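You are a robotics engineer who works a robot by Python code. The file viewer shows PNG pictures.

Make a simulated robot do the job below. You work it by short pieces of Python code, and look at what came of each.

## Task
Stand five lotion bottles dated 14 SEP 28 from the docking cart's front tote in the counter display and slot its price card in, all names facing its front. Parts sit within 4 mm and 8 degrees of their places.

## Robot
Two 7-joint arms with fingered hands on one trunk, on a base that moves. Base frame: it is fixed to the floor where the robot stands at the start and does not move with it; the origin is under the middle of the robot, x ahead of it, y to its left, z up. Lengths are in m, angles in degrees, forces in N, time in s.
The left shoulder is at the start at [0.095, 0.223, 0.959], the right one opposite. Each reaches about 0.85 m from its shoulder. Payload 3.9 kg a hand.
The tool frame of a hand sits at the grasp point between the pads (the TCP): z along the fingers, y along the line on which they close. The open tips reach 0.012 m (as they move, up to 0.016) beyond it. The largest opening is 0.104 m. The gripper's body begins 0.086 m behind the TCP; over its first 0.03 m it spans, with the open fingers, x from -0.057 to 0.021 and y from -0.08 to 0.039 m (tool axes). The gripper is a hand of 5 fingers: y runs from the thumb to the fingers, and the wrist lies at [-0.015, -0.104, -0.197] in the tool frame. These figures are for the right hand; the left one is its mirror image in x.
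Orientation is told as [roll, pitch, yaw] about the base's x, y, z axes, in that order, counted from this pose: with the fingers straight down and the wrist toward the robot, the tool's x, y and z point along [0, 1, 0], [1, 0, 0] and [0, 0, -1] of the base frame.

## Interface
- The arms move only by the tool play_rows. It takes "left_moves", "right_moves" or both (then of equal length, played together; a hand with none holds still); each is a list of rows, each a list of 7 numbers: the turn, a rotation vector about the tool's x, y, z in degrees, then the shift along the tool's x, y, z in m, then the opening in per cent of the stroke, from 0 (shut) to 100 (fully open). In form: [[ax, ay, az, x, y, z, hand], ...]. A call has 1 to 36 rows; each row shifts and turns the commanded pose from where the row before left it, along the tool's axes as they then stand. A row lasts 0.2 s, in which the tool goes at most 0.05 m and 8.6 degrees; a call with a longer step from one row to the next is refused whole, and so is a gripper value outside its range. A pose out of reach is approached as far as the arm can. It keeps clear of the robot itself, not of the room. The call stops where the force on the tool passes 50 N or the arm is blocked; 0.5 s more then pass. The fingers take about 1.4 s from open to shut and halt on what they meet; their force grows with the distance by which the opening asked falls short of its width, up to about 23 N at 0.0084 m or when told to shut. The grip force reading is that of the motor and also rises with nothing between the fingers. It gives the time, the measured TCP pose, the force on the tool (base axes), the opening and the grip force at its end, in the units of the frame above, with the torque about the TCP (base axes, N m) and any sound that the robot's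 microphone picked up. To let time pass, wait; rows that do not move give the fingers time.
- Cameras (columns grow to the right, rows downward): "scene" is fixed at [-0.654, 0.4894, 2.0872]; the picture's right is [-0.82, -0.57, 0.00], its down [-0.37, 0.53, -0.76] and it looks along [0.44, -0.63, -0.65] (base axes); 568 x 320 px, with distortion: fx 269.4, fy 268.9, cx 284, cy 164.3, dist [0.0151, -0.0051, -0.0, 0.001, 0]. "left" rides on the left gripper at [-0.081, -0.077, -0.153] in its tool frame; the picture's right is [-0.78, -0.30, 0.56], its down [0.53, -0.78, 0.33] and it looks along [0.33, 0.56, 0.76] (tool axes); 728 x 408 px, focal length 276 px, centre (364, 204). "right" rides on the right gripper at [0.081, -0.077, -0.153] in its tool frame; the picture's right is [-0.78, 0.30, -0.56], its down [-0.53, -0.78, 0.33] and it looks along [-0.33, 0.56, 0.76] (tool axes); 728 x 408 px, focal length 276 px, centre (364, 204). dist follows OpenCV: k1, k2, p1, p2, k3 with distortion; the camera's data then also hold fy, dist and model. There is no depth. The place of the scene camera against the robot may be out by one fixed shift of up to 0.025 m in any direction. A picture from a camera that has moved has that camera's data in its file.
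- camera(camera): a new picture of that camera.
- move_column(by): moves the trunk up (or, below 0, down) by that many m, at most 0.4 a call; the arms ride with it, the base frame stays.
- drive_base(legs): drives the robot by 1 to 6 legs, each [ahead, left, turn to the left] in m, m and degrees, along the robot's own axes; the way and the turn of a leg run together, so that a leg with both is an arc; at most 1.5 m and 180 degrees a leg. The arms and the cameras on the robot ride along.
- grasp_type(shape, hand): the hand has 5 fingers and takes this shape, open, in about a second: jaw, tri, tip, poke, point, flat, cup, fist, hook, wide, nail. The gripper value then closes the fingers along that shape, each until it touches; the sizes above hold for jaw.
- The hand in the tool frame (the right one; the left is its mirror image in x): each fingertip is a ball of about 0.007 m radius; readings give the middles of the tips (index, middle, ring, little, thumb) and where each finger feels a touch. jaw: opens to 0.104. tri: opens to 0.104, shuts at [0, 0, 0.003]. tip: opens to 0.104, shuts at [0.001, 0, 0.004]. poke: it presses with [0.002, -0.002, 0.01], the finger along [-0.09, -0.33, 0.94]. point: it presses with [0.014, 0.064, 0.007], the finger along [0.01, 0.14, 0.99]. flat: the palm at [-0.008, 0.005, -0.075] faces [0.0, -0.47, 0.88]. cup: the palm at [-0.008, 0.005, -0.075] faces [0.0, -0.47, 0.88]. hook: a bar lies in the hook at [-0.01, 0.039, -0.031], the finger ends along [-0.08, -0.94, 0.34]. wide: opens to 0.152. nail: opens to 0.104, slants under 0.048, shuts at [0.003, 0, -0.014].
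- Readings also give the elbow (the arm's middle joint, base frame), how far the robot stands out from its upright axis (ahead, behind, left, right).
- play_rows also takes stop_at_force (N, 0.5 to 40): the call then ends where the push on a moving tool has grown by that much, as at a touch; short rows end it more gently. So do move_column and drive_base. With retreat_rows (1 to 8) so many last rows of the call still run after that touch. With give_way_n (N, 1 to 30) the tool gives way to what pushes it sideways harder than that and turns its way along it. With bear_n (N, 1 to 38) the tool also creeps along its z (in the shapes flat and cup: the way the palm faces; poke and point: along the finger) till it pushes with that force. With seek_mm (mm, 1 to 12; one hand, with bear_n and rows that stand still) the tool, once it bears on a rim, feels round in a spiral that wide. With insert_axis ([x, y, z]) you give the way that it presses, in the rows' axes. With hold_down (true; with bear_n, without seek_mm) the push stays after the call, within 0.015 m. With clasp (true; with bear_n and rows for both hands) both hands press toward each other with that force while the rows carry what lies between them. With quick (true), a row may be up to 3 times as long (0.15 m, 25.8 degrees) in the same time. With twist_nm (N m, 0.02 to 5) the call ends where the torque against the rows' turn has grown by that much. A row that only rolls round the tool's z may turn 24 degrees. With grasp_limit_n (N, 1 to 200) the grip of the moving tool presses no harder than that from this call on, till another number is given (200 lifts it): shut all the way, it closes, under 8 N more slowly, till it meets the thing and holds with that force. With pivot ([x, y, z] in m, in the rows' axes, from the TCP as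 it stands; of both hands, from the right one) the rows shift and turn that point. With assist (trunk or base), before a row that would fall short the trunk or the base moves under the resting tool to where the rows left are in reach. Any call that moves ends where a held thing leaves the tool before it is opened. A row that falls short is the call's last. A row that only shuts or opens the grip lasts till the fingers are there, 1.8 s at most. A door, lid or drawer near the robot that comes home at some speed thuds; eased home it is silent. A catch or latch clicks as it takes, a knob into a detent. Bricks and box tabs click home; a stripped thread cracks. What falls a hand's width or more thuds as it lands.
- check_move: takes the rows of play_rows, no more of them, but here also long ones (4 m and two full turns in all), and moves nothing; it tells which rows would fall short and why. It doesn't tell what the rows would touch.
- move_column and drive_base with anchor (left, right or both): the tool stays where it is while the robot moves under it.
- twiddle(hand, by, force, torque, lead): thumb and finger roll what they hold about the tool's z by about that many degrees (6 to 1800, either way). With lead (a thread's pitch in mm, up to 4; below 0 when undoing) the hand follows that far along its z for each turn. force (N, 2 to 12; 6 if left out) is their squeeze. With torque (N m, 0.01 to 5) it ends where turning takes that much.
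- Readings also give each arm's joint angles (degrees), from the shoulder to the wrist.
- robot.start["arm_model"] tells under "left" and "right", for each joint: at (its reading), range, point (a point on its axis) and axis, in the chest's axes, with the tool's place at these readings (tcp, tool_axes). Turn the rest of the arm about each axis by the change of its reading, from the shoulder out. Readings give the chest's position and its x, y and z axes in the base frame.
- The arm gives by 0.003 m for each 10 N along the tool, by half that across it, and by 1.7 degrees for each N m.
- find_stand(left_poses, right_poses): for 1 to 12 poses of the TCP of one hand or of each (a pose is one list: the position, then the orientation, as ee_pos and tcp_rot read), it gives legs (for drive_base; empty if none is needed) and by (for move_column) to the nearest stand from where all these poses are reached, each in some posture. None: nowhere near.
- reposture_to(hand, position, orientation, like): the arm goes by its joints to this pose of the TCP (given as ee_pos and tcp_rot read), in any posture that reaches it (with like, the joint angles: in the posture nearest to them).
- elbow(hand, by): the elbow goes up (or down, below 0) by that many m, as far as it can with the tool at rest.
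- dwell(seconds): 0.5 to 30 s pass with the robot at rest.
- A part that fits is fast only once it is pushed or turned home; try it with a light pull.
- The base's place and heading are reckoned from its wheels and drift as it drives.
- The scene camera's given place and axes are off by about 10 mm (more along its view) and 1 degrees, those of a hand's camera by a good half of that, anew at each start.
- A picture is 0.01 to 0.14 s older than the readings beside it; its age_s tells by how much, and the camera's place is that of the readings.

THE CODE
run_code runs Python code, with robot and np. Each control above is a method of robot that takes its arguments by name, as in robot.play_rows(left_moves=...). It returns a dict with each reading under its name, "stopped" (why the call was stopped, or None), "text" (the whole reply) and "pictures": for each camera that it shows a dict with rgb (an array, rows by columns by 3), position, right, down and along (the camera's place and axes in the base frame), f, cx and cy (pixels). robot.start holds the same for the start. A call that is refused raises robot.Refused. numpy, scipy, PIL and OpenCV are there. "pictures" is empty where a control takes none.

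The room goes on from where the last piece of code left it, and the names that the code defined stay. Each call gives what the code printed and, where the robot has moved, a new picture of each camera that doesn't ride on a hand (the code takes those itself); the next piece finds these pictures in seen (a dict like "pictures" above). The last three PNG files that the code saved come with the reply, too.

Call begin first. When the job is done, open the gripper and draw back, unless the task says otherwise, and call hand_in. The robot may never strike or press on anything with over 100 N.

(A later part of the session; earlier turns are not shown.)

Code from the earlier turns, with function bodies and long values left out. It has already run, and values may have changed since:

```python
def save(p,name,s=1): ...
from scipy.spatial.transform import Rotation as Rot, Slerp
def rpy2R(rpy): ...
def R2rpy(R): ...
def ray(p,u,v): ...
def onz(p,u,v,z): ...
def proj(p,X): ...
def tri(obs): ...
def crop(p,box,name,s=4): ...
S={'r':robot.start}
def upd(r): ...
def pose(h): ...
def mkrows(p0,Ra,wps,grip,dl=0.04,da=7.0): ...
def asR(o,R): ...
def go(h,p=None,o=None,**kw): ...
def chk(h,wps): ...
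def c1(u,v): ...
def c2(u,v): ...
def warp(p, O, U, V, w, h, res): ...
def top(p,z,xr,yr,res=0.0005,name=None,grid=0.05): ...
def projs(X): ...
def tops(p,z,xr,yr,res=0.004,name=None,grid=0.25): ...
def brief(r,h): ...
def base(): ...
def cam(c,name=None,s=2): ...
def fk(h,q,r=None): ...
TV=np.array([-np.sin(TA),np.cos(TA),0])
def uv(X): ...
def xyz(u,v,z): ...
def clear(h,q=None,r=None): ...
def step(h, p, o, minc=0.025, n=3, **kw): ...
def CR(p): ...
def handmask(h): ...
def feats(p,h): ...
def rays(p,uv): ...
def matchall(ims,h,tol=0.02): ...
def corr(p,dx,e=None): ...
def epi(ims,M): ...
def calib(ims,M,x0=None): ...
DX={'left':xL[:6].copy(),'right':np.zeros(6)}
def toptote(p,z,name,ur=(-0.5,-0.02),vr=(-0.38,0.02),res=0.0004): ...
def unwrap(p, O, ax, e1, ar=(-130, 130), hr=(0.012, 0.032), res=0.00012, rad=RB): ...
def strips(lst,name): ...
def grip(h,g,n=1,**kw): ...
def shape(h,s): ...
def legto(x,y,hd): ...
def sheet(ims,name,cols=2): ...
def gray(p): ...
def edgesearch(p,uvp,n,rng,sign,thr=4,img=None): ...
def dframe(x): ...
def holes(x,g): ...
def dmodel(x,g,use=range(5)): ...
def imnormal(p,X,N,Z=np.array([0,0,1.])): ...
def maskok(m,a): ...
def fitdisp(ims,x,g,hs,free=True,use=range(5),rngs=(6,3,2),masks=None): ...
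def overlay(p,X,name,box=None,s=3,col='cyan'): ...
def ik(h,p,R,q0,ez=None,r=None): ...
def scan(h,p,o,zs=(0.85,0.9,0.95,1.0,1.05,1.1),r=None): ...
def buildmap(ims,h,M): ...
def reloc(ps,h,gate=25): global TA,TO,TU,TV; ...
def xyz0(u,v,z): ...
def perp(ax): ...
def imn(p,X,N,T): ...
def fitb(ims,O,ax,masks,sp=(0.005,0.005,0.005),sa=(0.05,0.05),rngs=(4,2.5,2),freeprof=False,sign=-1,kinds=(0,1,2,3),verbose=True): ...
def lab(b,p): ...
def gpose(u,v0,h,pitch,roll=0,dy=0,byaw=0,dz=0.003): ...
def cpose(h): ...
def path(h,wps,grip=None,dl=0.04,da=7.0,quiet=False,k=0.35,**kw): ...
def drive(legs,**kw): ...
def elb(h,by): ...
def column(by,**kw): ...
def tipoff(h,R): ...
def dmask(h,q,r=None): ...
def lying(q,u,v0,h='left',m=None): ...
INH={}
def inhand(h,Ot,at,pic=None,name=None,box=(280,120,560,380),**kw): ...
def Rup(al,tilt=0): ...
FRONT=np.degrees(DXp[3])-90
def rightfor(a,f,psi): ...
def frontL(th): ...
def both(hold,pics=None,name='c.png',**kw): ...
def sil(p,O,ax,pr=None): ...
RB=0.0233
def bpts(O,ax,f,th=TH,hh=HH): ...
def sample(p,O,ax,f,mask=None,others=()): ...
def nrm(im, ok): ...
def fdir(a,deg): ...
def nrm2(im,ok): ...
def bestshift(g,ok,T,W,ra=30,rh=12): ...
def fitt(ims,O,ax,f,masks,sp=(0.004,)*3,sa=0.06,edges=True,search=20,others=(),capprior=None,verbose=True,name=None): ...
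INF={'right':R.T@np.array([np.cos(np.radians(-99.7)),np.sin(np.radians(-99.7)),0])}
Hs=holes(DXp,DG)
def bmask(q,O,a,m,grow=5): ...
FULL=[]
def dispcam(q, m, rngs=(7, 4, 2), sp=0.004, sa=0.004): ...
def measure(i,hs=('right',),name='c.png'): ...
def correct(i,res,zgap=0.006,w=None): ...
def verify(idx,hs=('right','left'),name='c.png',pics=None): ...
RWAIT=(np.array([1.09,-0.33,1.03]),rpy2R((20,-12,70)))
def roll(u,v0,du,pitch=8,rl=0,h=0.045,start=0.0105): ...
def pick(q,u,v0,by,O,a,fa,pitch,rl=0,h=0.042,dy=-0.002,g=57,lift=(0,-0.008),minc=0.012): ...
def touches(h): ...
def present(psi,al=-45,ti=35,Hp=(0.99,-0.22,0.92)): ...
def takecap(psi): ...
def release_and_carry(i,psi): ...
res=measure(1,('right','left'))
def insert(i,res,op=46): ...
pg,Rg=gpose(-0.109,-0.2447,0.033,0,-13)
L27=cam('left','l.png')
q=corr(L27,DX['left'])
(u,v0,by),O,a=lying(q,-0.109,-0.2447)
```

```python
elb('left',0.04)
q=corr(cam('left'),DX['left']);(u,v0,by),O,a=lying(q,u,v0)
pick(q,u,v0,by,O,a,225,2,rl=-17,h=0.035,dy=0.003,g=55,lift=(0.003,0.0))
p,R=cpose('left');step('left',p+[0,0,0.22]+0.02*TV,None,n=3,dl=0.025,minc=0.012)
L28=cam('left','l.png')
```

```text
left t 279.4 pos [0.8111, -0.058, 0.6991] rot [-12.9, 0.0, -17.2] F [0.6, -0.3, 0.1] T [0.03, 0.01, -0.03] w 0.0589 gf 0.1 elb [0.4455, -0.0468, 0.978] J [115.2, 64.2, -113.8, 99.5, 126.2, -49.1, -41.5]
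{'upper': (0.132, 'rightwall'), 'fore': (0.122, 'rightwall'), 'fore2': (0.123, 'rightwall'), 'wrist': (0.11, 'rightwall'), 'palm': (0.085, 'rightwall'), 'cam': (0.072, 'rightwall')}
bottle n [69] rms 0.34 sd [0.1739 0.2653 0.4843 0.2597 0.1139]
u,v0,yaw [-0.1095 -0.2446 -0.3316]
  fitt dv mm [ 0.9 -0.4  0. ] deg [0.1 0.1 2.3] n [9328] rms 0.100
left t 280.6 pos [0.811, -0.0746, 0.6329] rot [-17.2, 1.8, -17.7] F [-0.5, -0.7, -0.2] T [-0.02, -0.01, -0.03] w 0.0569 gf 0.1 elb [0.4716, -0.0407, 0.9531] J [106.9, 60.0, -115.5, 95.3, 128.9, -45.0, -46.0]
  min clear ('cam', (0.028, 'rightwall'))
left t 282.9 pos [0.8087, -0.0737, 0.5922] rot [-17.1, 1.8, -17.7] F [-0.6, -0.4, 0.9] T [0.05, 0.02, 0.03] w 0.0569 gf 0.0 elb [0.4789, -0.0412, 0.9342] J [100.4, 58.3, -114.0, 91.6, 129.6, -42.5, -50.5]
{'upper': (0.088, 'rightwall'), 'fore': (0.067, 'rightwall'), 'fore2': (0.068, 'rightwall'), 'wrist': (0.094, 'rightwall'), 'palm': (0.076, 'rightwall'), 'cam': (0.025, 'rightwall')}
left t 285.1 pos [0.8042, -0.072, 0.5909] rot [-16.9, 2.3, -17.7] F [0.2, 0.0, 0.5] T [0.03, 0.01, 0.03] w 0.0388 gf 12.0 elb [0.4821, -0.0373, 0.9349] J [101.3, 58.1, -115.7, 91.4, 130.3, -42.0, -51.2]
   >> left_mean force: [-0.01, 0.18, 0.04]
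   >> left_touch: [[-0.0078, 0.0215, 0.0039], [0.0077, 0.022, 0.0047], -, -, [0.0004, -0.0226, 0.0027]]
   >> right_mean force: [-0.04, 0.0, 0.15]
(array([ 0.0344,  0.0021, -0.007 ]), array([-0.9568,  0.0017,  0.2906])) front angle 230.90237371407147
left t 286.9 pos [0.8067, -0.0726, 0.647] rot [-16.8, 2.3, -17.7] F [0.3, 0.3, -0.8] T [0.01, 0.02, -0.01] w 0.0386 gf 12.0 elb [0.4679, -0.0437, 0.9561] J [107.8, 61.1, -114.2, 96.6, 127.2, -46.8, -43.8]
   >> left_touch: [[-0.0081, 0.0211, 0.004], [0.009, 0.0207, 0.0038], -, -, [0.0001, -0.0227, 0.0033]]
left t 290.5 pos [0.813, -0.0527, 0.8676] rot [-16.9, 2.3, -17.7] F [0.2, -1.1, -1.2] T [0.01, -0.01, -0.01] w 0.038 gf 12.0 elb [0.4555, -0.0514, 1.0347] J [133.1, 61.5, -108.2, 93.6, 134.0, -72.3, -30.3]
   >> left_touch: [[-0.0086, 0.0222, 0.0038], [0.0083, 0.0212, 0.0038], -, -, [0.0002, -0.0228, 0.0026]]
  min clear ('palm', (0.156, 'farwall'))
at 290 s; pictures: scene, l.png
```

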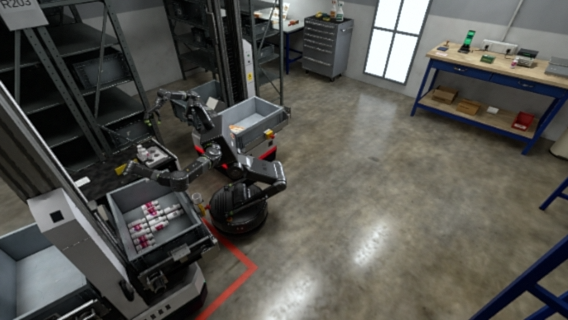

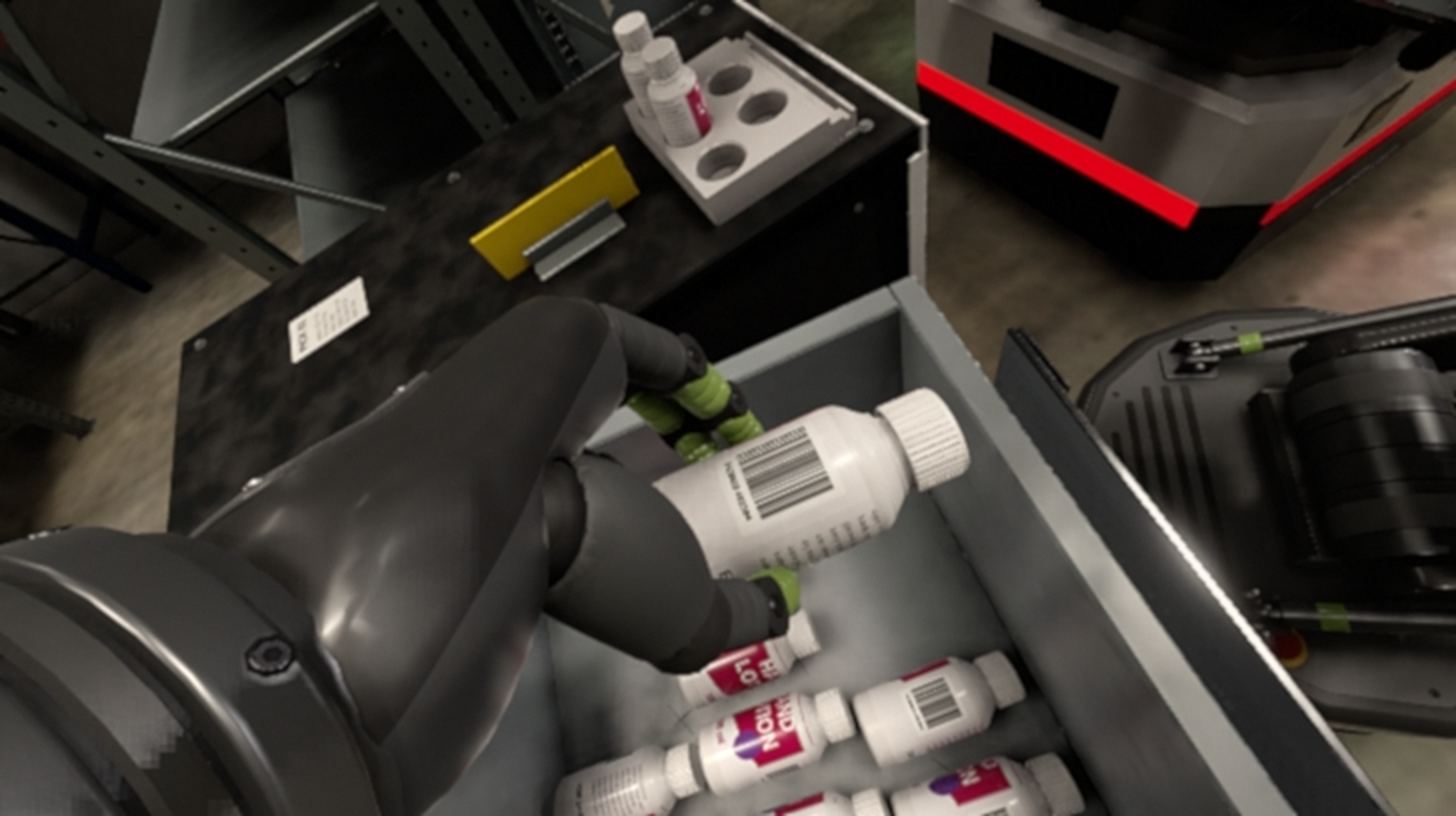

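```python
Hp=np.array([0.99,-0.21,0.92]);RH=Rup(-45,22)
step('left',(0.86,-0.10,0.92),None,n=1,dl=0.03)
step('left',Hp,RH,n=3,dl=0.03,da=6)
def handpts(h,p,R,q=None):
    sx=1 if h=='right' else -1
    L=[([0,0.035,0],0.015),([0,-0.035,0],0.015),([0,0.05,-0.03],0.025),([-0.015,0.02,-0.07],0.045),([-0.015,-0.03,-0.09],0.04),([-0.015,-0.07,-0.15],0.04),([-0.015,-0.104,-0.197],0.05),([0.087,-0.088,-0.168],0.033),([0.04,-0.085,-0.165],0.015),([0,-0.05,-0.045],0.02)]
    return [(p+R@(np.array(a)*[sx,1,1]),r) for a,r in L]
def armpts(h,q):
    pts=fk(h,q)[0];return [(pts[3]+(pts[5]-pts[3])*t,0.05) for t in np.linspace(0,1,6)]
def viewsearch(h,X,n,dist,obst,dts=((0.5,0.25,0.83),(0.35,0.35,0.87),(0.3,0.1,0.95))):
    sx=1 if h=='right' else -1;res=[];q0=np.array(S['r'][h+'_joint angles'])
    for dt in dts:
        d=np.array(dt)*[sx,1,1];d/=np.linalg.norm(d);Ra=Rot.align_vectors([-n],[d])[0].as_matrix()
        for t in range(0,360,20):
            R=Rot.from_rotvec(n*np.radians(t)).as_matrix()@Ra;p=X+dist*n-R@np.array([0.081*sx,-0.077,-0.153])
            c=min(np.linalg.norm(a-b)-r1-r2 for a,r1 in handpts(h,p,R) for b,r2 in obst)
            if c<0.02: continue
            q,e=ik(h,p,R,q0)
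            if e<0.5: res.append((np.abs(q-q0).max(),c,p,R,q,dt))
    res.sort(key=lambda r:r[0])
    for r in res[:6]: print('%.0f c%.3f'%r[:2],r[2],np.round(R2rpy(r[3])),np.round(r[4]),r[5])
    return res
def datepos(h):
    p,R=pose(h);O=p+R@INH[h][0];a=R@INH[h][1];f=R@INF[h];n=Rot.from_rotvec(a*np.radians(-130)).apply(f);return O,a,f,O+0.0235*a+RB*n,n
O,a,f,Xd,nd=datepos('left');print(Xd,nd)
obst=handpts('left',*pose('left'))+armpts('left',S['r']['left_joint angles'])+[(O+t*a,0.025) for t in (0.02,0.05,0.09)]
n2=Rot.from_rotvec(a*np.radians(15)).apply(nd)-0.15*a;n2/=np.linalg.norm(n2)
VS=viewsearch('right',Xd,n2,0.11,obst)
```

```text
left t 291.7 pos [0.8647, -0.0986, 0.9175] rot [-16.8, 2.3, -17.7] F [-0.3, 0.9, -1.0] T [0.04, -0.01, 0.02] w 0.038 gf 12.1 elb [0.4947, -0.0521, 1.0664] J [136.8, 52.8, -105.4, 93.5, 135.7, -71.0, -20.5]
   >> left_touch: [[-0.0087, 0.0213, 0.0032], [0.0092, 0.0207, 0.0041], -, -, [-0.0001, -0.0237, 0.0031]]
  min clear ('palm', (0.171, 'farwall'))
left t 296.2 pos [0.9906, -0.2099, 0.9207] rot [-67.9, -0.2, 45.1] F [-0.1, -0.1, -0.8] T [0.02, 0.0, -0.02] w 0.038 gf 12.2 elb [0.5379, -0.0906, 1.1515] J [155.3, 37.9, -145.2, 126.6, 146.1, 21.4, 47.4]
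   >> left_touch: [[-0.0086, 0.021, 0.0037], [0.0094, 0.0207, 0.0048], -, -, [0.0008, -0.0231, 0.0035]]
  min clear ('palm', (0.105, 'farwall'))
[ 0.9748 -0.2235  0.9072] [-0.6036 -0.7899 -0.1085]
138 c0.029 [ 0.9042 -0.1239  0.8429] [131.  43.  32.] [ 61.   9. -80. 114. 145.  71.  37.] (0.35, 0.35, 0.87)
138 c0.048 [ 0.8774 -0.1318  0.8245] [128.  51.  37.] [ 65.  11. -83. 119. 158.  72.  38.] (0.5, 0.25, 0.83)
139 c0.066 [ 1.0552 -0.2127  0.7724] [ 80.  -9. -19.] [  69.   22.  -89.  117.  -36. -105.  164.] (0.5, 0.25, 0.83)
142 c0.053 [ 0.9394 -0.1302  0.8119] [113.  32.  13.] [ 58.  11. -78. 112. 142.  75.  20.] (0.35, 0.35, 0.87)
144 c0.069 [ 1.0584 -0.1957  0.801 ] [ 86. -17. -15.] [  75.   24.  -95.  115.  -41. -100.  166.] (0.35, 0.35, 0.87)
144 c0.069 [ 0.9802 -0.1456  0.7934] [100.  17.   0.] [ 54.  14. -74. 112. 137.  77.   3.] (0.35, 0.35, 0.87)
at 296 s; pictures: scene
```

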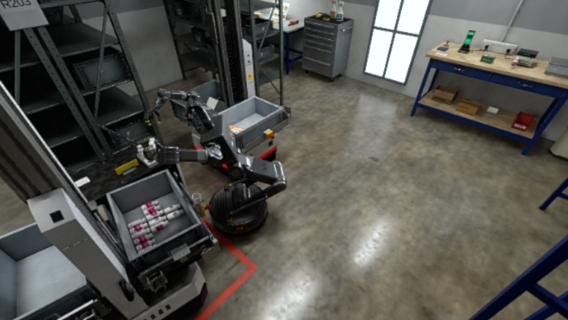

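```python
RR=rightfor(a,f,-3);print(R2rpy(RR));r=go('right',O+0.2*a,RR,grip=50);assert 'out of reach' not in r['text']
takecap(-3)
```

```text
[ 25.7126 -30.3905  91.4173]
right t 297.6 pos [1.0679, -0.2848, 1.0476] rot [25.8, -30.5, 91.3] F [-0.2, 0.2, -0.9] T [0.0, -0.04, -0.01] w 0.0513 gf 0.1 elb [1.1791, -0.7215, 0.9943] J [112.5, 56.3, -63.0, 104.1, 121.5, -50.2, 5.1]
   >> left_touch: [[-0.0081, 0.0217, 0.0041], [0.0081, 0.0214, 0.0038], -, -, [-0.0009, -0.0234, 0.0028]]
bottle n [16, 62] rms 0.47 sd [0.2625 0.252  0.188  0.33   0.3957]
in left (array([ 0.0335, -0.0006, -0.0103]), array([-0.9399,  0.0226,  0.3406])) world [ 0.9746 -0.195   0.8936] [ 0.4855 -0.459   0.744 ]
bottle n [35, 58] rms 0.40 sd [0.1989 0.1849 0.1427 0.2429 0.3447]
in left (array([ 0.0317, -0.0019, -0.0119]), array([-0.9332, -0.0027,  0.3594])) world [ 0.9737 -0.195   0.8938] [ 0.4783 -0.4874  0.7305]
right t 300.8 pos [1.0234, -0.2442, 0.9656] rot [29.0, -33.6, 89.5] F [0.4, 0.5, 0.6] T [0.0, -0.02, -0.01] w 0.0503 gf 0.0 elb [1.1833, -0.7087, 0.9609] J [103.9, 54.3, -69.9, 113.5, 110.3, -32.2, 9.8]
   >> left_touch: [[-0.0077, 0.0219, 0.0051], [0.0094, 0.0224, 0.0042], -, -, [0.001, -0.0228, 0.0027]]
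cap in right [ 0.002   0.001  -0.0018]
right t 303.7 pos [1.0233, -0.244, 0.9655] rot [28.9, -33.6, 89.5] F [-0.5, 0.1, -0.4] T [0.04, -0.02, 0.04] w 0.0216 gf 17.7 elb [1.1833, -0.7087, 0.9609] J [103.9, 54.3, -69.9, 113.4, 110.4, -32.2, 9.7]
   >> left_mean force: [0.46, 0.63, -0.71]
   >> left_touch: [[-0.0095, 0.022, 0.0053], [0.0081, 0.0215, 0.0034], -, -, [-0.0002, -0.0238, 0.0027]]
   >> right_mean force: [0.05, -0.43, 0.0]
   >> right_touch: [[0.0053, 0.0148, 0.0036], [-0.0075, 0.0149, 0.0031], -, -, [-0.0002, -0.014, 0.0026]]
at 304 s; pictures: scene, c.png, l.png
```

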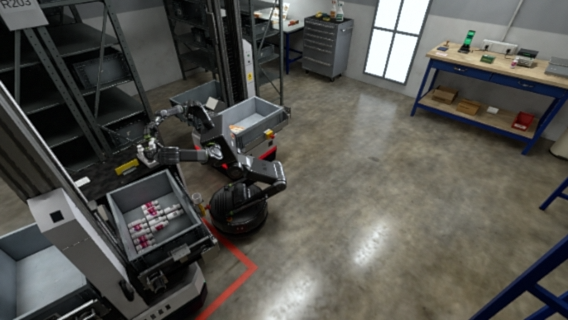

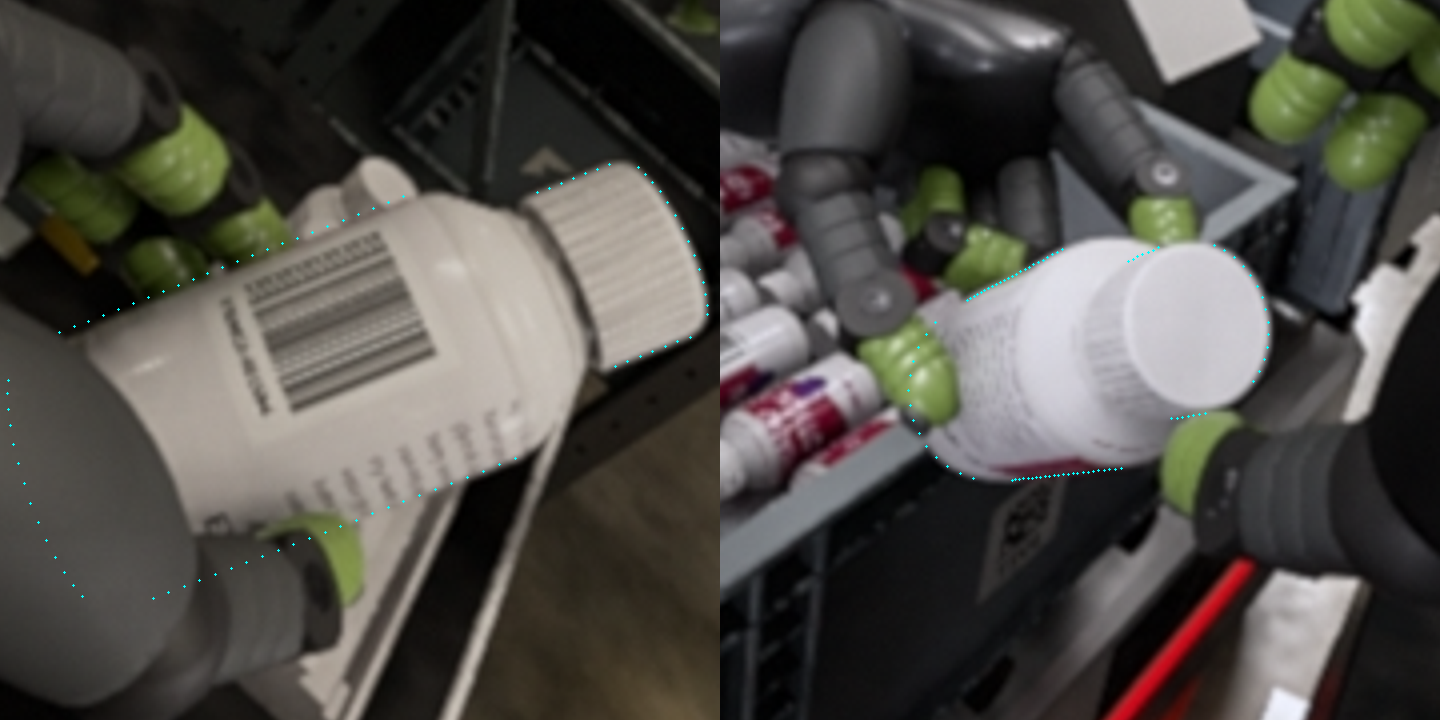

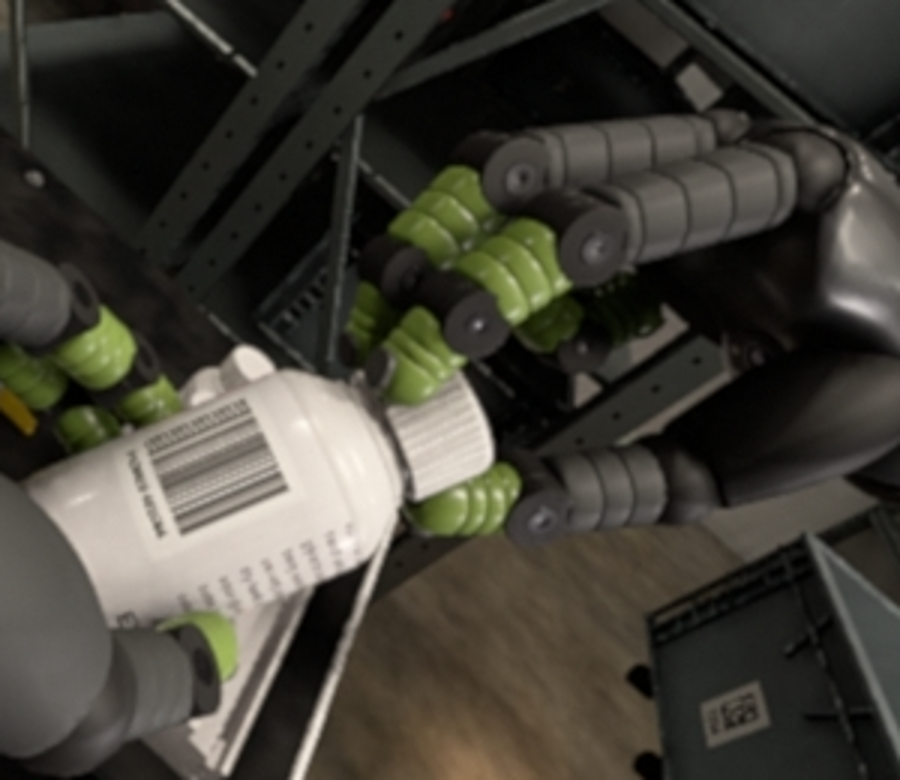

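```python
def release():
    assert all(touches('right')[k] is not None for k in (0,1,4))
    grip('left',70);p,R=cpose('left');go('left',p-0.06*R[:,2],None,dl=0.015,quiet=True)
    p,R=cpose('left');go('left',p-0.04*R[:,2]+[-0.02,0.04,0],None,dl=0.03,quiet=True)
def readdate(psi):
    go('right',(1.07,-0.34,0.96),(0,0,psi+38),dl=0.03,da=6)
    if S['r']['left_elbow'][2]>1.06: elb('left',1.0-S['r']['left_elbow'][2])
    step('left',(1.0,-0.13,0.89),(0,-30,0),n=2)
    step('left',(1.085,-0.185,0.865),(0,-35,8),n=1)
    pl=cam('left','l.png');q=corr(pl,DX['left']);O,a,f,Xd,nd=datepos('right')
    c=proj(q,Xd)[0].astype(int);crop(pl,(c[0]-70,c[1]-50,c[0]+70,c[1]+50),'d.png',7)
release();readdate(-3)
```

```text
right t 311.7 pos [1.0696, -0.3376, 0.9598] rot [0.0, -0.2, 35.3] F [0.3, 0.2, 0.3] T [0.03, 0.01, 0.01] w 0.0218 gf 17.6 elb [1.1532, -0.6654, 1.104] J [140.2, 41.5, -88.6, 119.5, 85.9, -96.4, 85.8]
   >> right_touch: [[0.0057, 0.0139, 0.0042], [-0.0068, 0.0136, 0.003], -, -, [0.0004, -0.0141, 0.0036]]
left t 315.6 pos [1.0024, -0.1287, 0.8908] rot [0.0, -30.0, -0.1] F [0.8, -0.8, -0.6] T [0.0, 0.02, -0.03] w 0.072 gf 0.1 elb [0.5171, -0.0491, 1.0588] J [134.9, 49.1, -113.9, 116.2, 55.8, -20.8, 53.7]
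   >> right_touch: [[0.0069, 0.014, 0.004], [-0.0071, 0.014, 0.003], -, -, [0.001, -0.0137, 0.0031]]
  min clear ('palm', (0.12, 'farwall'))
left t 316.7 pos [1.0868, -0.1859, 0.8644] rot [-0.1, -35.2, 8.1] F [-0.4, 0.6, -0.3] T [-0.02, 0.02, 0.01] w 0.072 gf 0.0 elb [0.626, -0.0458, 0.9927] J [113.6, 33.1, -96.5, 113.4, 24.7, -43.7, 77.9]
   >> right_touch: [[0.0084, 0.0137, 0.0037], [-0.0071, 0.0143, 0.0035], -, -, [0.0003, -0.0142, 0.0026]]
  min clear ('wrist', (0.119, 'rightwall'))
at 317 s; pictures: scene, l.png, d.png
```

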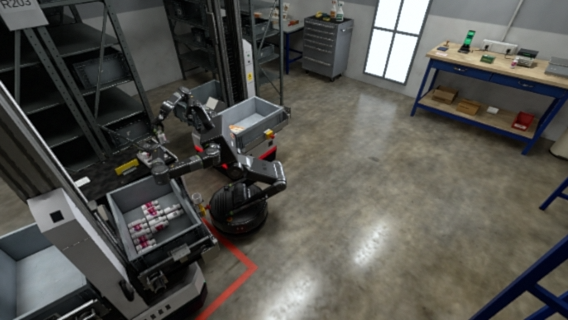

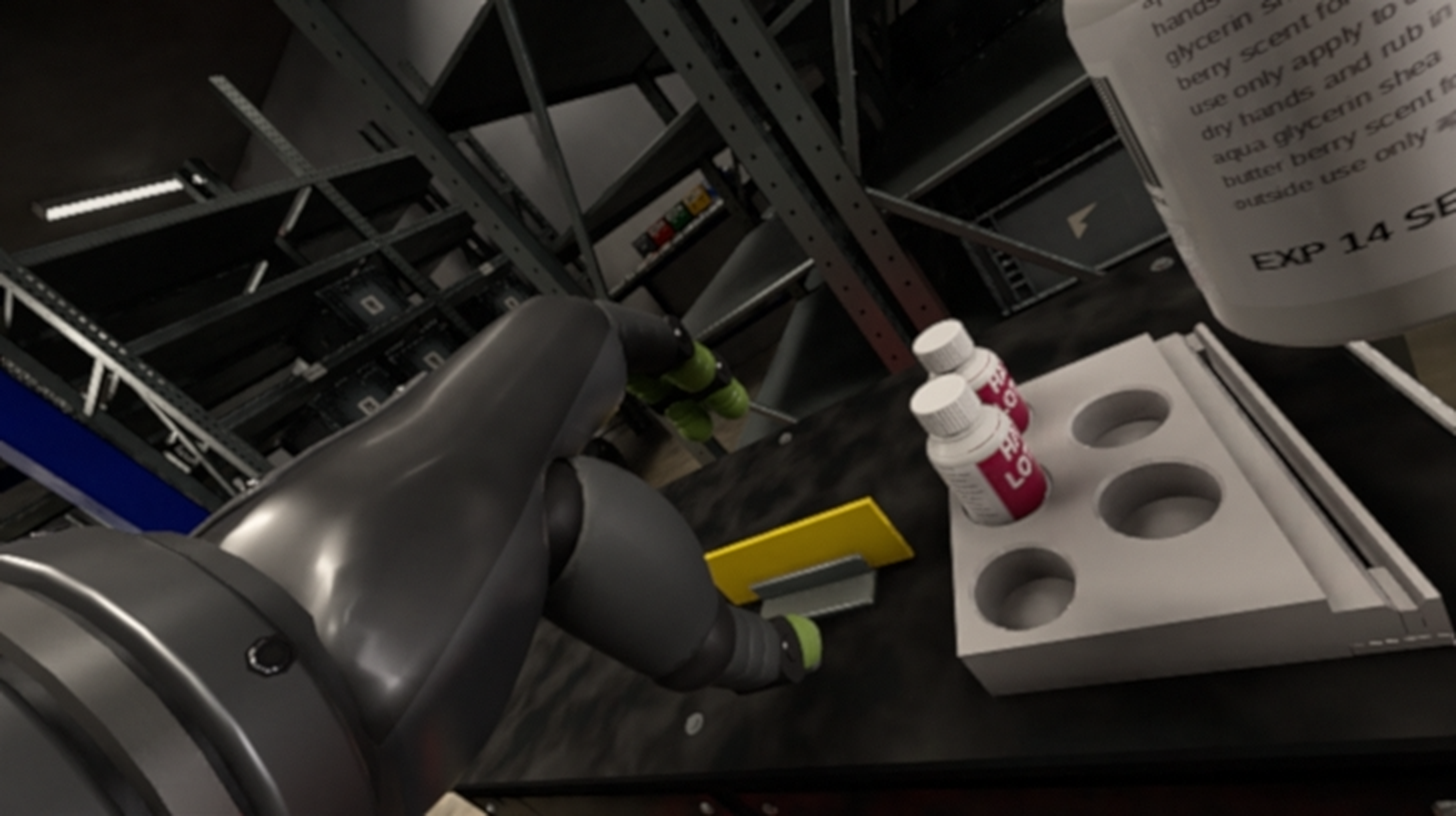

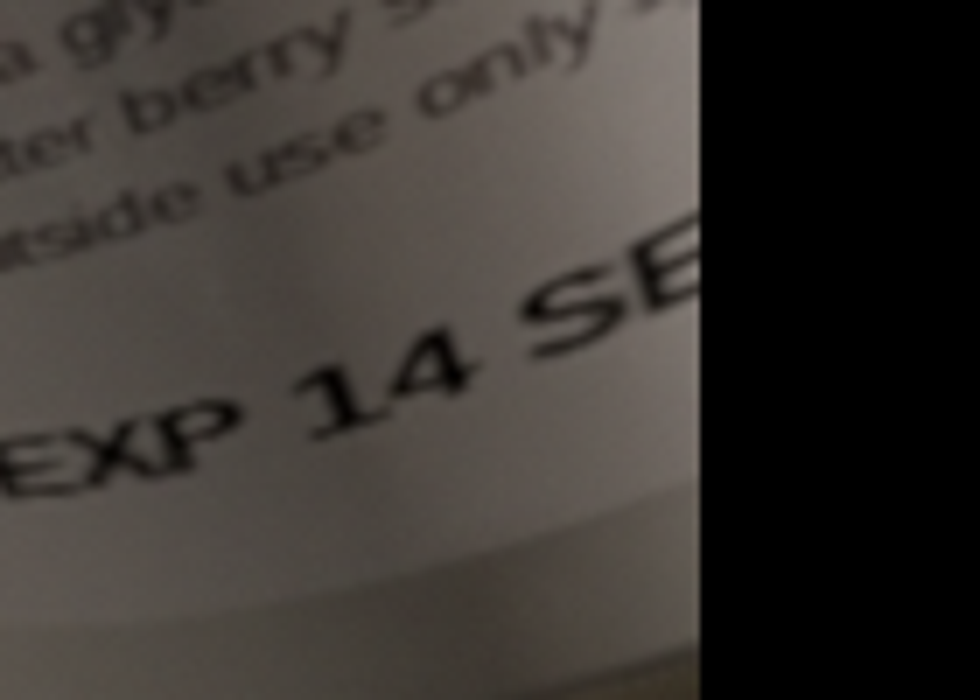

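```python
def readdate2():
    step('left',(1.07,-0.20,0.87),(0,-35,-2),n=1)
    pl=cam('left');q=corr(pl,DX['left']);O,a,f,Xd,nd=datepos('right')
    c=proj(q,Xd)[0].astype(int);crop(pl,(c[0]-90,c[1]-70,c[0]+90,c[1]+50),'d.png',6)
readdate2()
```

```text
left t 317.9 pos [1.0702, -0.2, 0.8699] rot [0.2, -35.0, -2.1] F [0.2, 0.7, -0.1] T [0.02, 0.03, -0.03] w 0.072 gf 0.1 elb [0.5994, -0.0413, 1.0072] J [116.9, 36.9, -99.9, 114.1, 29.5, -30.4, 72.2]
   >> right_touch: [[0.0081, 0.0135, 0.0039], [-0.0085, 0.0142, 0.0027], -, -, [0.0008, -0.0133, 0.0029]]
  min clear ('palm', (0.119, 'farwall'))
at 318 s; pictures: scene, d.png
```

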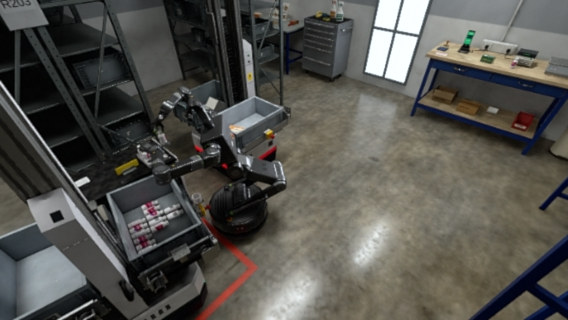

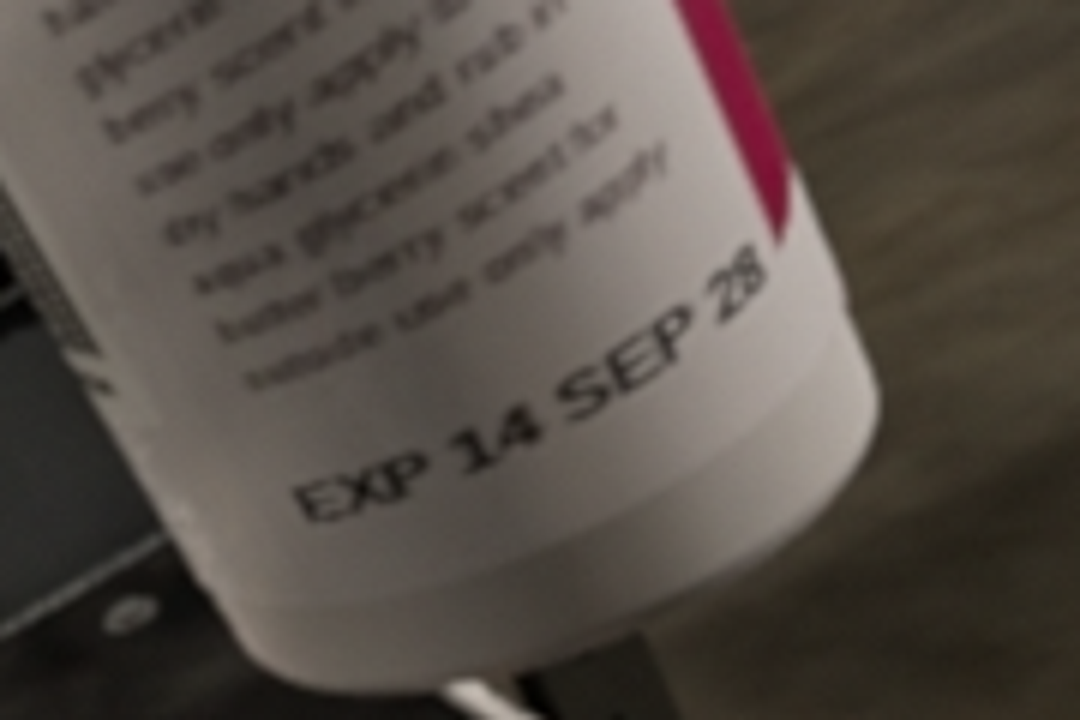

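```python
def carry(i,psi,obs=(0.95,-0.12,0.87)):
    step('left',obs,(0,-20,-10),n=2)
    go('right',(1.13,-0.40,0.925),(0,0,psi),dl=0.03,da=6)
    q=corr(cam('right'),DX['right']);p,R=pose('right');z0=INH['right'][0][2]+0.001
    O,a,f=fitt([q],p+R@np.array([0,0,z0]),-R[:,2],R@INF['right'],[dmask('right',q)],sp=(0.003,)*3,sa=0.04,search=12,capprior=(p+R@np.array([-0.001,0.0005,z0-0.1]),0.002),name='c0.png')
    INH['right']=(R.T@(O-p),R.T@a);INF['right']=R.T@f;err=np.degrees(np.arctan2(f[1],f[0]))-FRONT;print(INH['right'],'name err',err)
    Rt=Rot.from_rotvec([0,0,np.radians(-err)]).as_matrix()@R;off=Rt@INH['right'][0]
    pt=Hs[i]+[0,0,0.017]-off
    path('right',[((pt[0],pt[1],0.925),Rt)],dl=0.025,quiet=True);go('right',pt,Rt,dl=0.015)
    print('hands apart',min(np.linalg.norm(a-b)-r1-r2 for a,r1 in handpts('right',pt-[0,0,0.045],Rt) for b,r2 in handpts('left',*pose('left'))))
carry(3,-3)
res=measure(3,('right','left'))
```

```text
left t 321.5 pos [0.9469, -0.1198, 0.8706] rot [0.0, -20.1, -10.1] F [0.8, 0.3, -0.8] T [0.04, 0.02, 0.03] w 0.072 gf 0.1 elb [0.4881, -0.0367, 0.9662] J [103.9, 56.7, -76.9, 113.4, 91.0, -43.5, 2.3]
   >> right_touch: [[0.0078, 0.0125, 0.0041], [-0.0075, 0.0145, 0.003], -, -, [-0.0003, -0.0142, 0.0035]]
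  min clear ('palm', (0.108, 'farwall'))
right t 323.6 pos [1.1309, -0.4013, 0.9253] rot [-0.1, 0.2, -3.3] F [-0.3, -0.2, -0.3] T [0.01, -0.02, 0.0] w 0.021 gf 18.2 elb [1.144, -0.6912, 1.1259] J [146.1, 44.1, -105.4, 119.8, 87.8, -105.6, 115.7]
   >> right_touch: [[0.0073, 0.0141, 0.0039], [-0.0076, 0.0142, 0.003], -, -, [-0.0006, -0.0144, 0.003]]
  fitt dv mm [ 0.9  1.6 -0.8] deg [-0.6 -1.   4.7] n [5112] rms 0.086
(array([0.0008, 0.0003, 0.1018]), array([ 0.0162,  0.0117, -0.9998])) name err 4.397623671548459
right t 327.3 pos [1.1816, -0.2988, 0.8309] rot [-0.1, 0.2, -7.6] F [-0.3, 0.6, -0.6] T [-0.03, -0.01, 0.0] w 0.02 gf 18.0 elb [1.1537, -0.5916, 1.0827] J [132.7, 30.4, -111.6, 99.8, 77.7, -96.0, 117.5]
   >> right_touch: [[0.0074, 0.0139, 0.004], [-0.0072, 0.0134, 0.0041], -, -, [0.0003, -0.0135, 0.0035]]
hands apart 0.08837382652786538
  dispcam mm [-0.7 -1.1  0.1] deg [0.13 0.18 0.25] n 166 rms 0.48
  fitt dv mm [ 0.3  0.2 -1.2] deg [ 0.   2.5 -9.4] n [5546] rms 0.087
right bottom-hole mm [ 1.5  0.8 14. ] tilt [ 0.9 -1.7] name err -9.1
  dispcam mm [ 3.   1.3 -2.7] deg [ 0.08 -0.06  0.08] n 103 rms 0.38
  fitt dv mm [-0.3  0.3  0.3] deg [ 0.5 -0.9  1.3] n [9779] rms 0.052
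left bottom-hole mm [ 1.3  0.3 14.4] tilt [ 0.7 -0.7] name err -7.8
at 328 s; pictures: scene, c0.png, c.png
```

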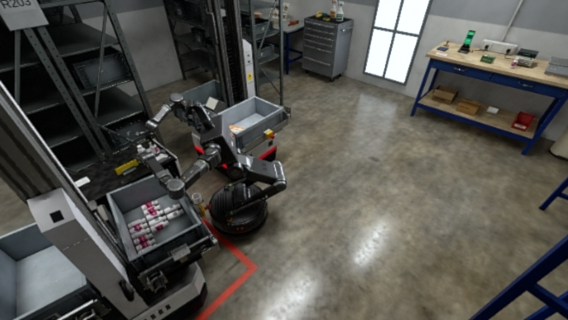

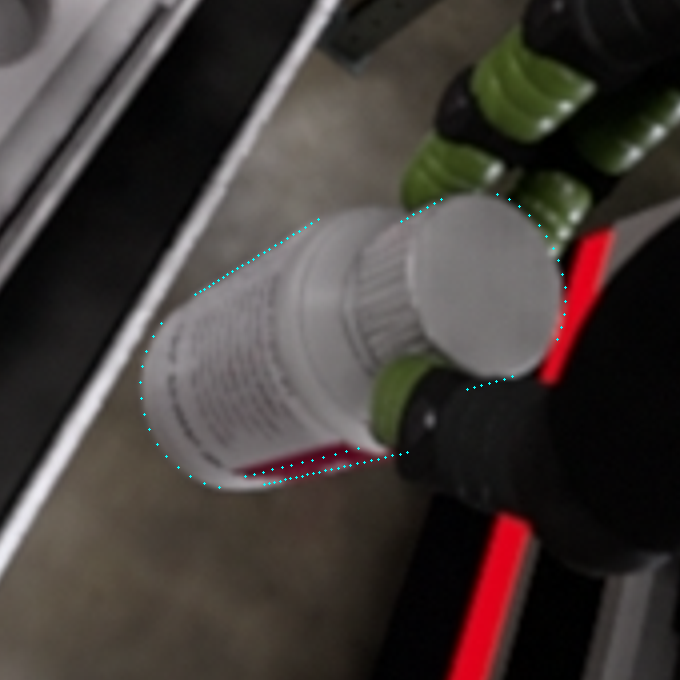

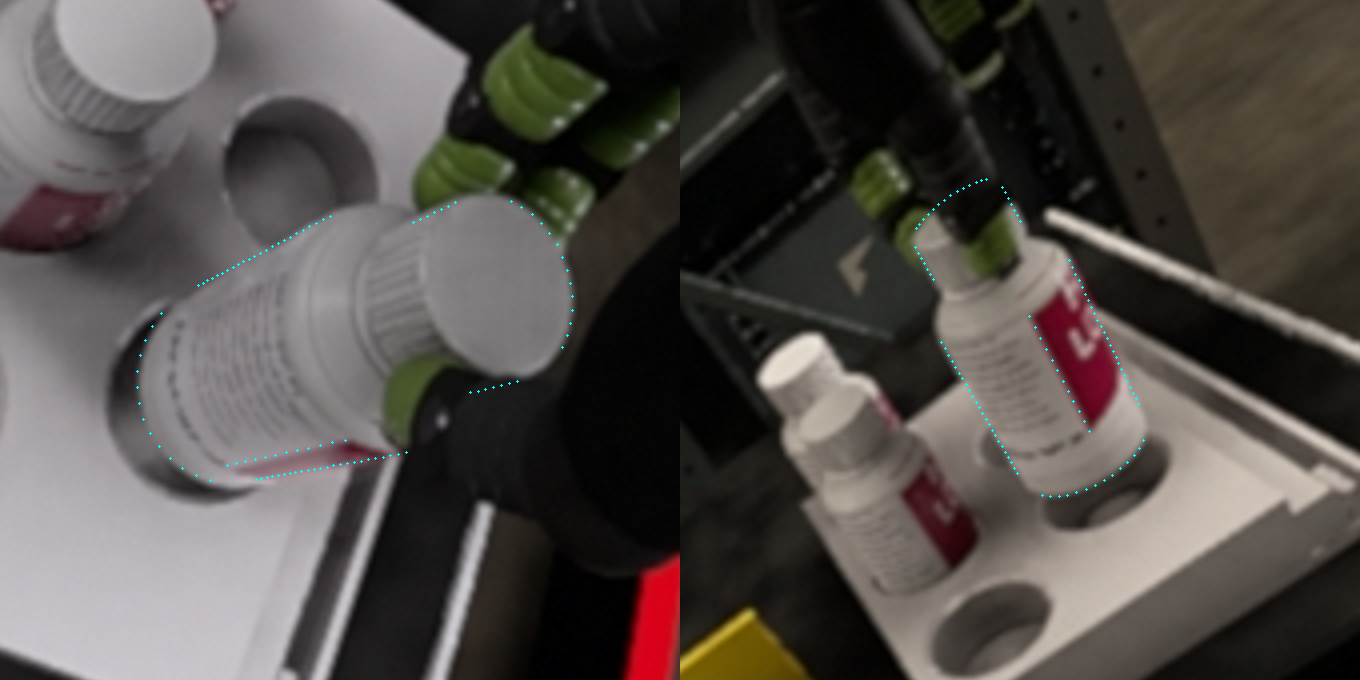

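```python
qs_=insert(3,res)
```

```text
right t 332.1 pos [1.1783, -0.2967, 0.7882] rot [-1.0, -0.7, 0.5] F [1.0, -1.0, 2.3] T [-0.04, 0.0, 0.01] w 0.0209 gf 18.6 elb [1.1581, -0.5877, 1.0637] J [128.4, 31.0, -113.9, 103.0, 71.0, -90.3, 115.2]
   >> right_touch: [[0.0076, 0.013, 0.0041], [-0.0066, 0.0137, 0.0042], -, -, [0.0015, -0.0149, 0.003]]
   >> stopped in row 15 (right hand): the force on the tool changed by as much as was asked; the commanded pose now lies on the row's line, as far along as the tool got
sank 0.029479528445668368
right t 334.4 pos [1.1773, -0.295, 0.7868] rot [-1.0, -0.6, 0.6] F [0.1, 0.0, 0.2] T [-0.01, -0.01, 0.0] w 0.0464 gf 0.1 elb [1.157, -0.5906, 1.0625] J [128.4, 31.0, -113.9, 103.1, 70.9, -90.3, 115.2]
   >> left_mean force: [0.03, -0.17, -0.11]
   >> right_mean force: [-0.01, 0.29, -0.23]
right t 335.8 pos [1.1788, -0.2933, 0.8382] rot [-1.0, -0.6, 0.5] F [-0.2, 0.6, -0.1] T [0.0, 0.0, -0.02] w 0.0464 gf 0.1 elb [1.1526, -0.5959, 1.0816] J [132.3, 31.3, -110.2, 101.2, 75.0, -94.1, 110.6]
  dispcam mm [-1.1 -0.1  0.8] deg [0.15 0.08 0.09] n 153 rms 0.39
  dispcam mm [ 3.   1.4 -1.9] deg [0.13 0.02 0.02] n 71 rms 0.37
  fitt dv mm [0.7 0.7 0.9] deg [ 0.3  0.  -0.2] n [2970, 6862] rms 0.072
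hole 3 bottom mm [  0.9   0.7 -28.6] tilt [-0.3  0. ] name err -0.2
at 336 s; pictures: scene, c.png
```

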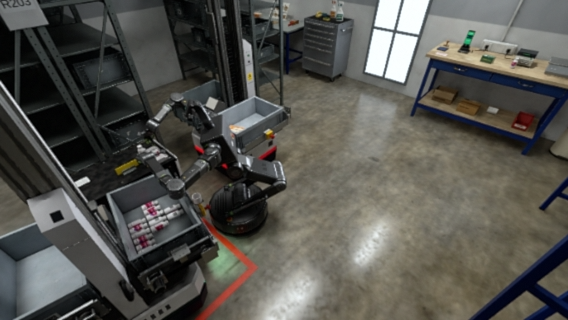

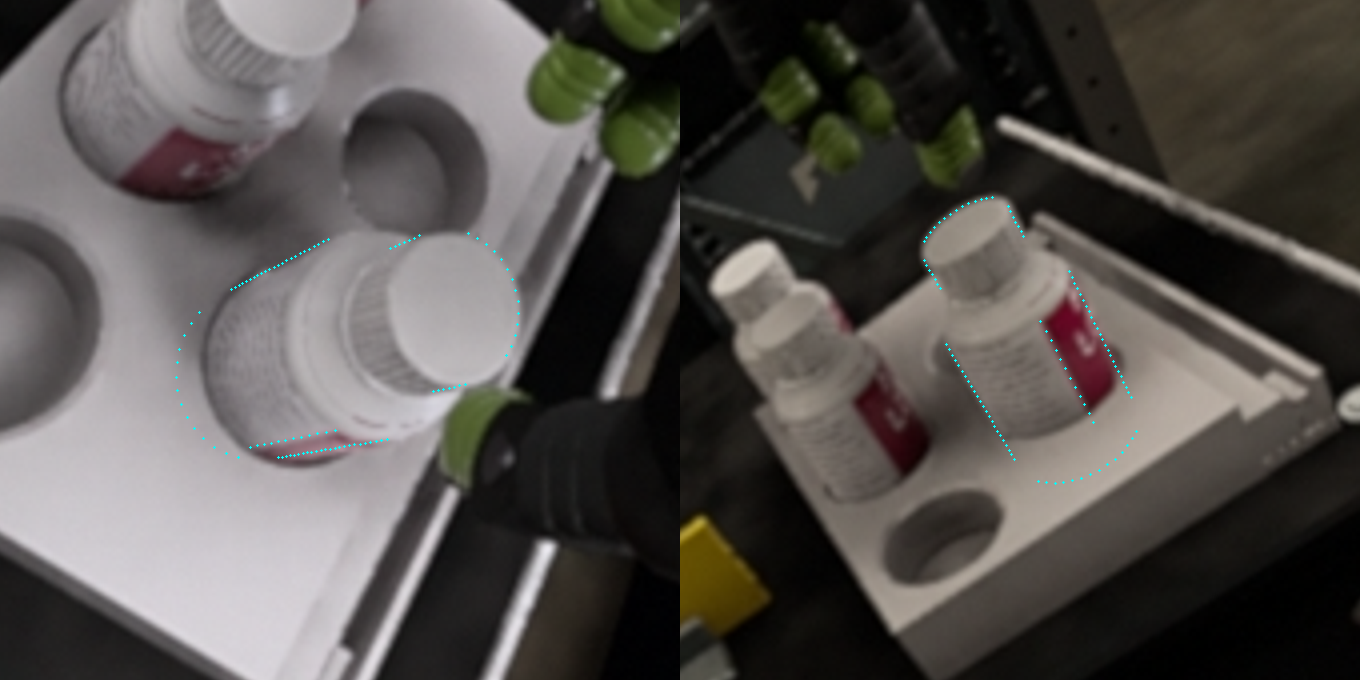

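```python
path('right',[(pose('right')[0]+[0,0,0.06],None),RWAIT],quiet=True)
Rg=gpose(0,0,0,5,-18)[1]
step('left',xyz(-0.17,-0.265,0.87),Rg,n=2)
elb('left',1.02-S['r']['left_elbow'][2])
step('left',xyz(-0.19,-0.27,0.69),Rg,n=3,grip=70)
L29=cam('left');x=reloc([L29],'left');q=corr(L29,DX['left'])
(u,v0,by),O,a=lying(q,-0.1864,-0.2435)
roll(u,v0,0.027,pitch=6,rl=-19,h=0.046)
step('left',xyz(-0.175,-0.255,0.655),gpose(0,0,0,0,-12)[1],n=1,grip=70,minc=0.012)
L30=cam('left','l.png');q=corr(L30,DX['left'])
(u,v0,by),O,a=lying(q,u+0.027,v0)
```

```text
left t 341.2 pos [0.7535, -0.0424, 0.8712] rot [-17.9, 5.0, -17.0] F [0.4, 0.1, 0.7] T [-0.05, 0.0, 0.01] w 0.072 gf 0.0 elb [0.4209, -0.0563, 0.9751] J [110.4, 69.6, -75.2, 96.4, 123.5, -87.6, -24.0]
  min clear ('upper', (0.127, 'rightwall'))
left t 342.8 pos [0.7514, -0.0431, 0.8676] rot [-18.0, 5.4, -17.0] F [0.6, 0.9, -2.3] T [-0.08, 0.03, -0.02] w 0.072 gf 0.1 elb [0.4125, -0.0647, 1.0141] J [132.2, 69.6, -104.2, 96.2, 130.7, -80.7, -29.4]
{'upper': (0.164, 'rightwall'), 'fore': (0.174, 'rightwall'), 'fore2': (0.185, 'mast'), 'wrist': (0.185, 'mast'), 'palm': (0.158, 'rightwall'), 'cam': (0.221, 'mast')}
left t 346.1 pos [0.7338, -0.0401, 0.6888] rot [-18.2, 4.6, -17.4] F [-0.4, 0.5, -0.6] T [0.02, 0.02, 0.01] w 0.072 gf 0.1 elb [0.404, -0.0625, 0.9671] J [114.8, 72.4, -113.6, 97.7, 127.3, -60.6, -46.1]
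  min clear ('cam', (0.076, 'rightwall'))
reloc [ 3.4867 -4.6783  0.7064] [0.1836 0.7596 0.0019] n 109 inl 42
bottle n [56] rms 0.28 sd [0.1908 0.2887 0.4871 0.3069 0.1139]
u,v0,yaw [-0.1863 -0.2436  0.4688]
left t 349.1 pos [0.7051, -0.053, 0.6334] rot [-18.9, 5.6, -17.1] F [-0.1, 0.2, 0.0] T [-0.03, -0.01, 0.01] w 0.0121 gf 0.2 elb [0.3963, -0.0653, 0.9567] J [105.7, 73.7, -114.5, 97.8, 125.8, -54.3, -51.0]
  min clear ('cam', (0.025, 'rightwall'))
left t 351.1 pos [0.709, -0.0521, 0.6249] rot [-18.9, 5.6, -17.1] F [-0.5, -0.2, 0.7] T [0.01, 0.01, -0.01] w 0.0126 gf 0.0 elb [0.4057, -0.0647, 0.9506] J [104.2, 72.5, -114.2, 96.6, 126.3, -53.5, -51.7]
   >> left_touch: [-, [0.0127, 0.0182, 0.0097], -, -, -]
   >> stopped in row 8 (left hand): the force on the tool changed by as much as was asked; the commanded pose now lies on the row's line, as far along as the tool got
touch dz 0.0035705373243186678
left t 354.3 pos [0.7335, -0.0608, 0.6275] rot [-19.0, 6.3, -17.2] F [-0.2, -1.0, 1.9] T [0.02, -0.03, 0.0] w 0.013 gf 0.0 elb [0.4179, -0.0556, 0.9541] J [104.2, 69.1, -113.5, 96.9, 124.9, -52.2, -47.5]
   >> left_touch: [-, [0.0135, 0.0114, 0.012], -, -, -]
left t 357.4 pos [0.7568, -0.0667, 0.6256] rot [-19.0, 6.3, -17.7] F [-0.8, -0.4, -0.5] T [-0.01, 0.01, -0.02] w 0.0129 gf 0.0 elb [0.4376, -0.05, 0.9493] J [103.3, 65.6, -112.7, 96.1, 124.3, -50.8, -45.2]
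left t 359.8 pos [0.7505, -0.0295, 0.6559] rot [-11.9, 0.0, -16.8] F [0.2, -0.6, -0.6] T [0.01, 0.02, 0.02] w 0.0707 gf 0.0 elb [0.4068, -0.0631, 0.9527] J [103.7, 71.9, -107.9, 96.3, 126.1, -50.6, -53.5]
  min clear ('cam', (0.043, 'rightwall'))
bottle n [58] rms 0.51 sd [0.2407 0.2699 0.4815 0.3575 0.1139]
u,v0,yaw [-0.1604 -0.2424 -2.1594]
at 360 s; pictures: scene, l.png
```

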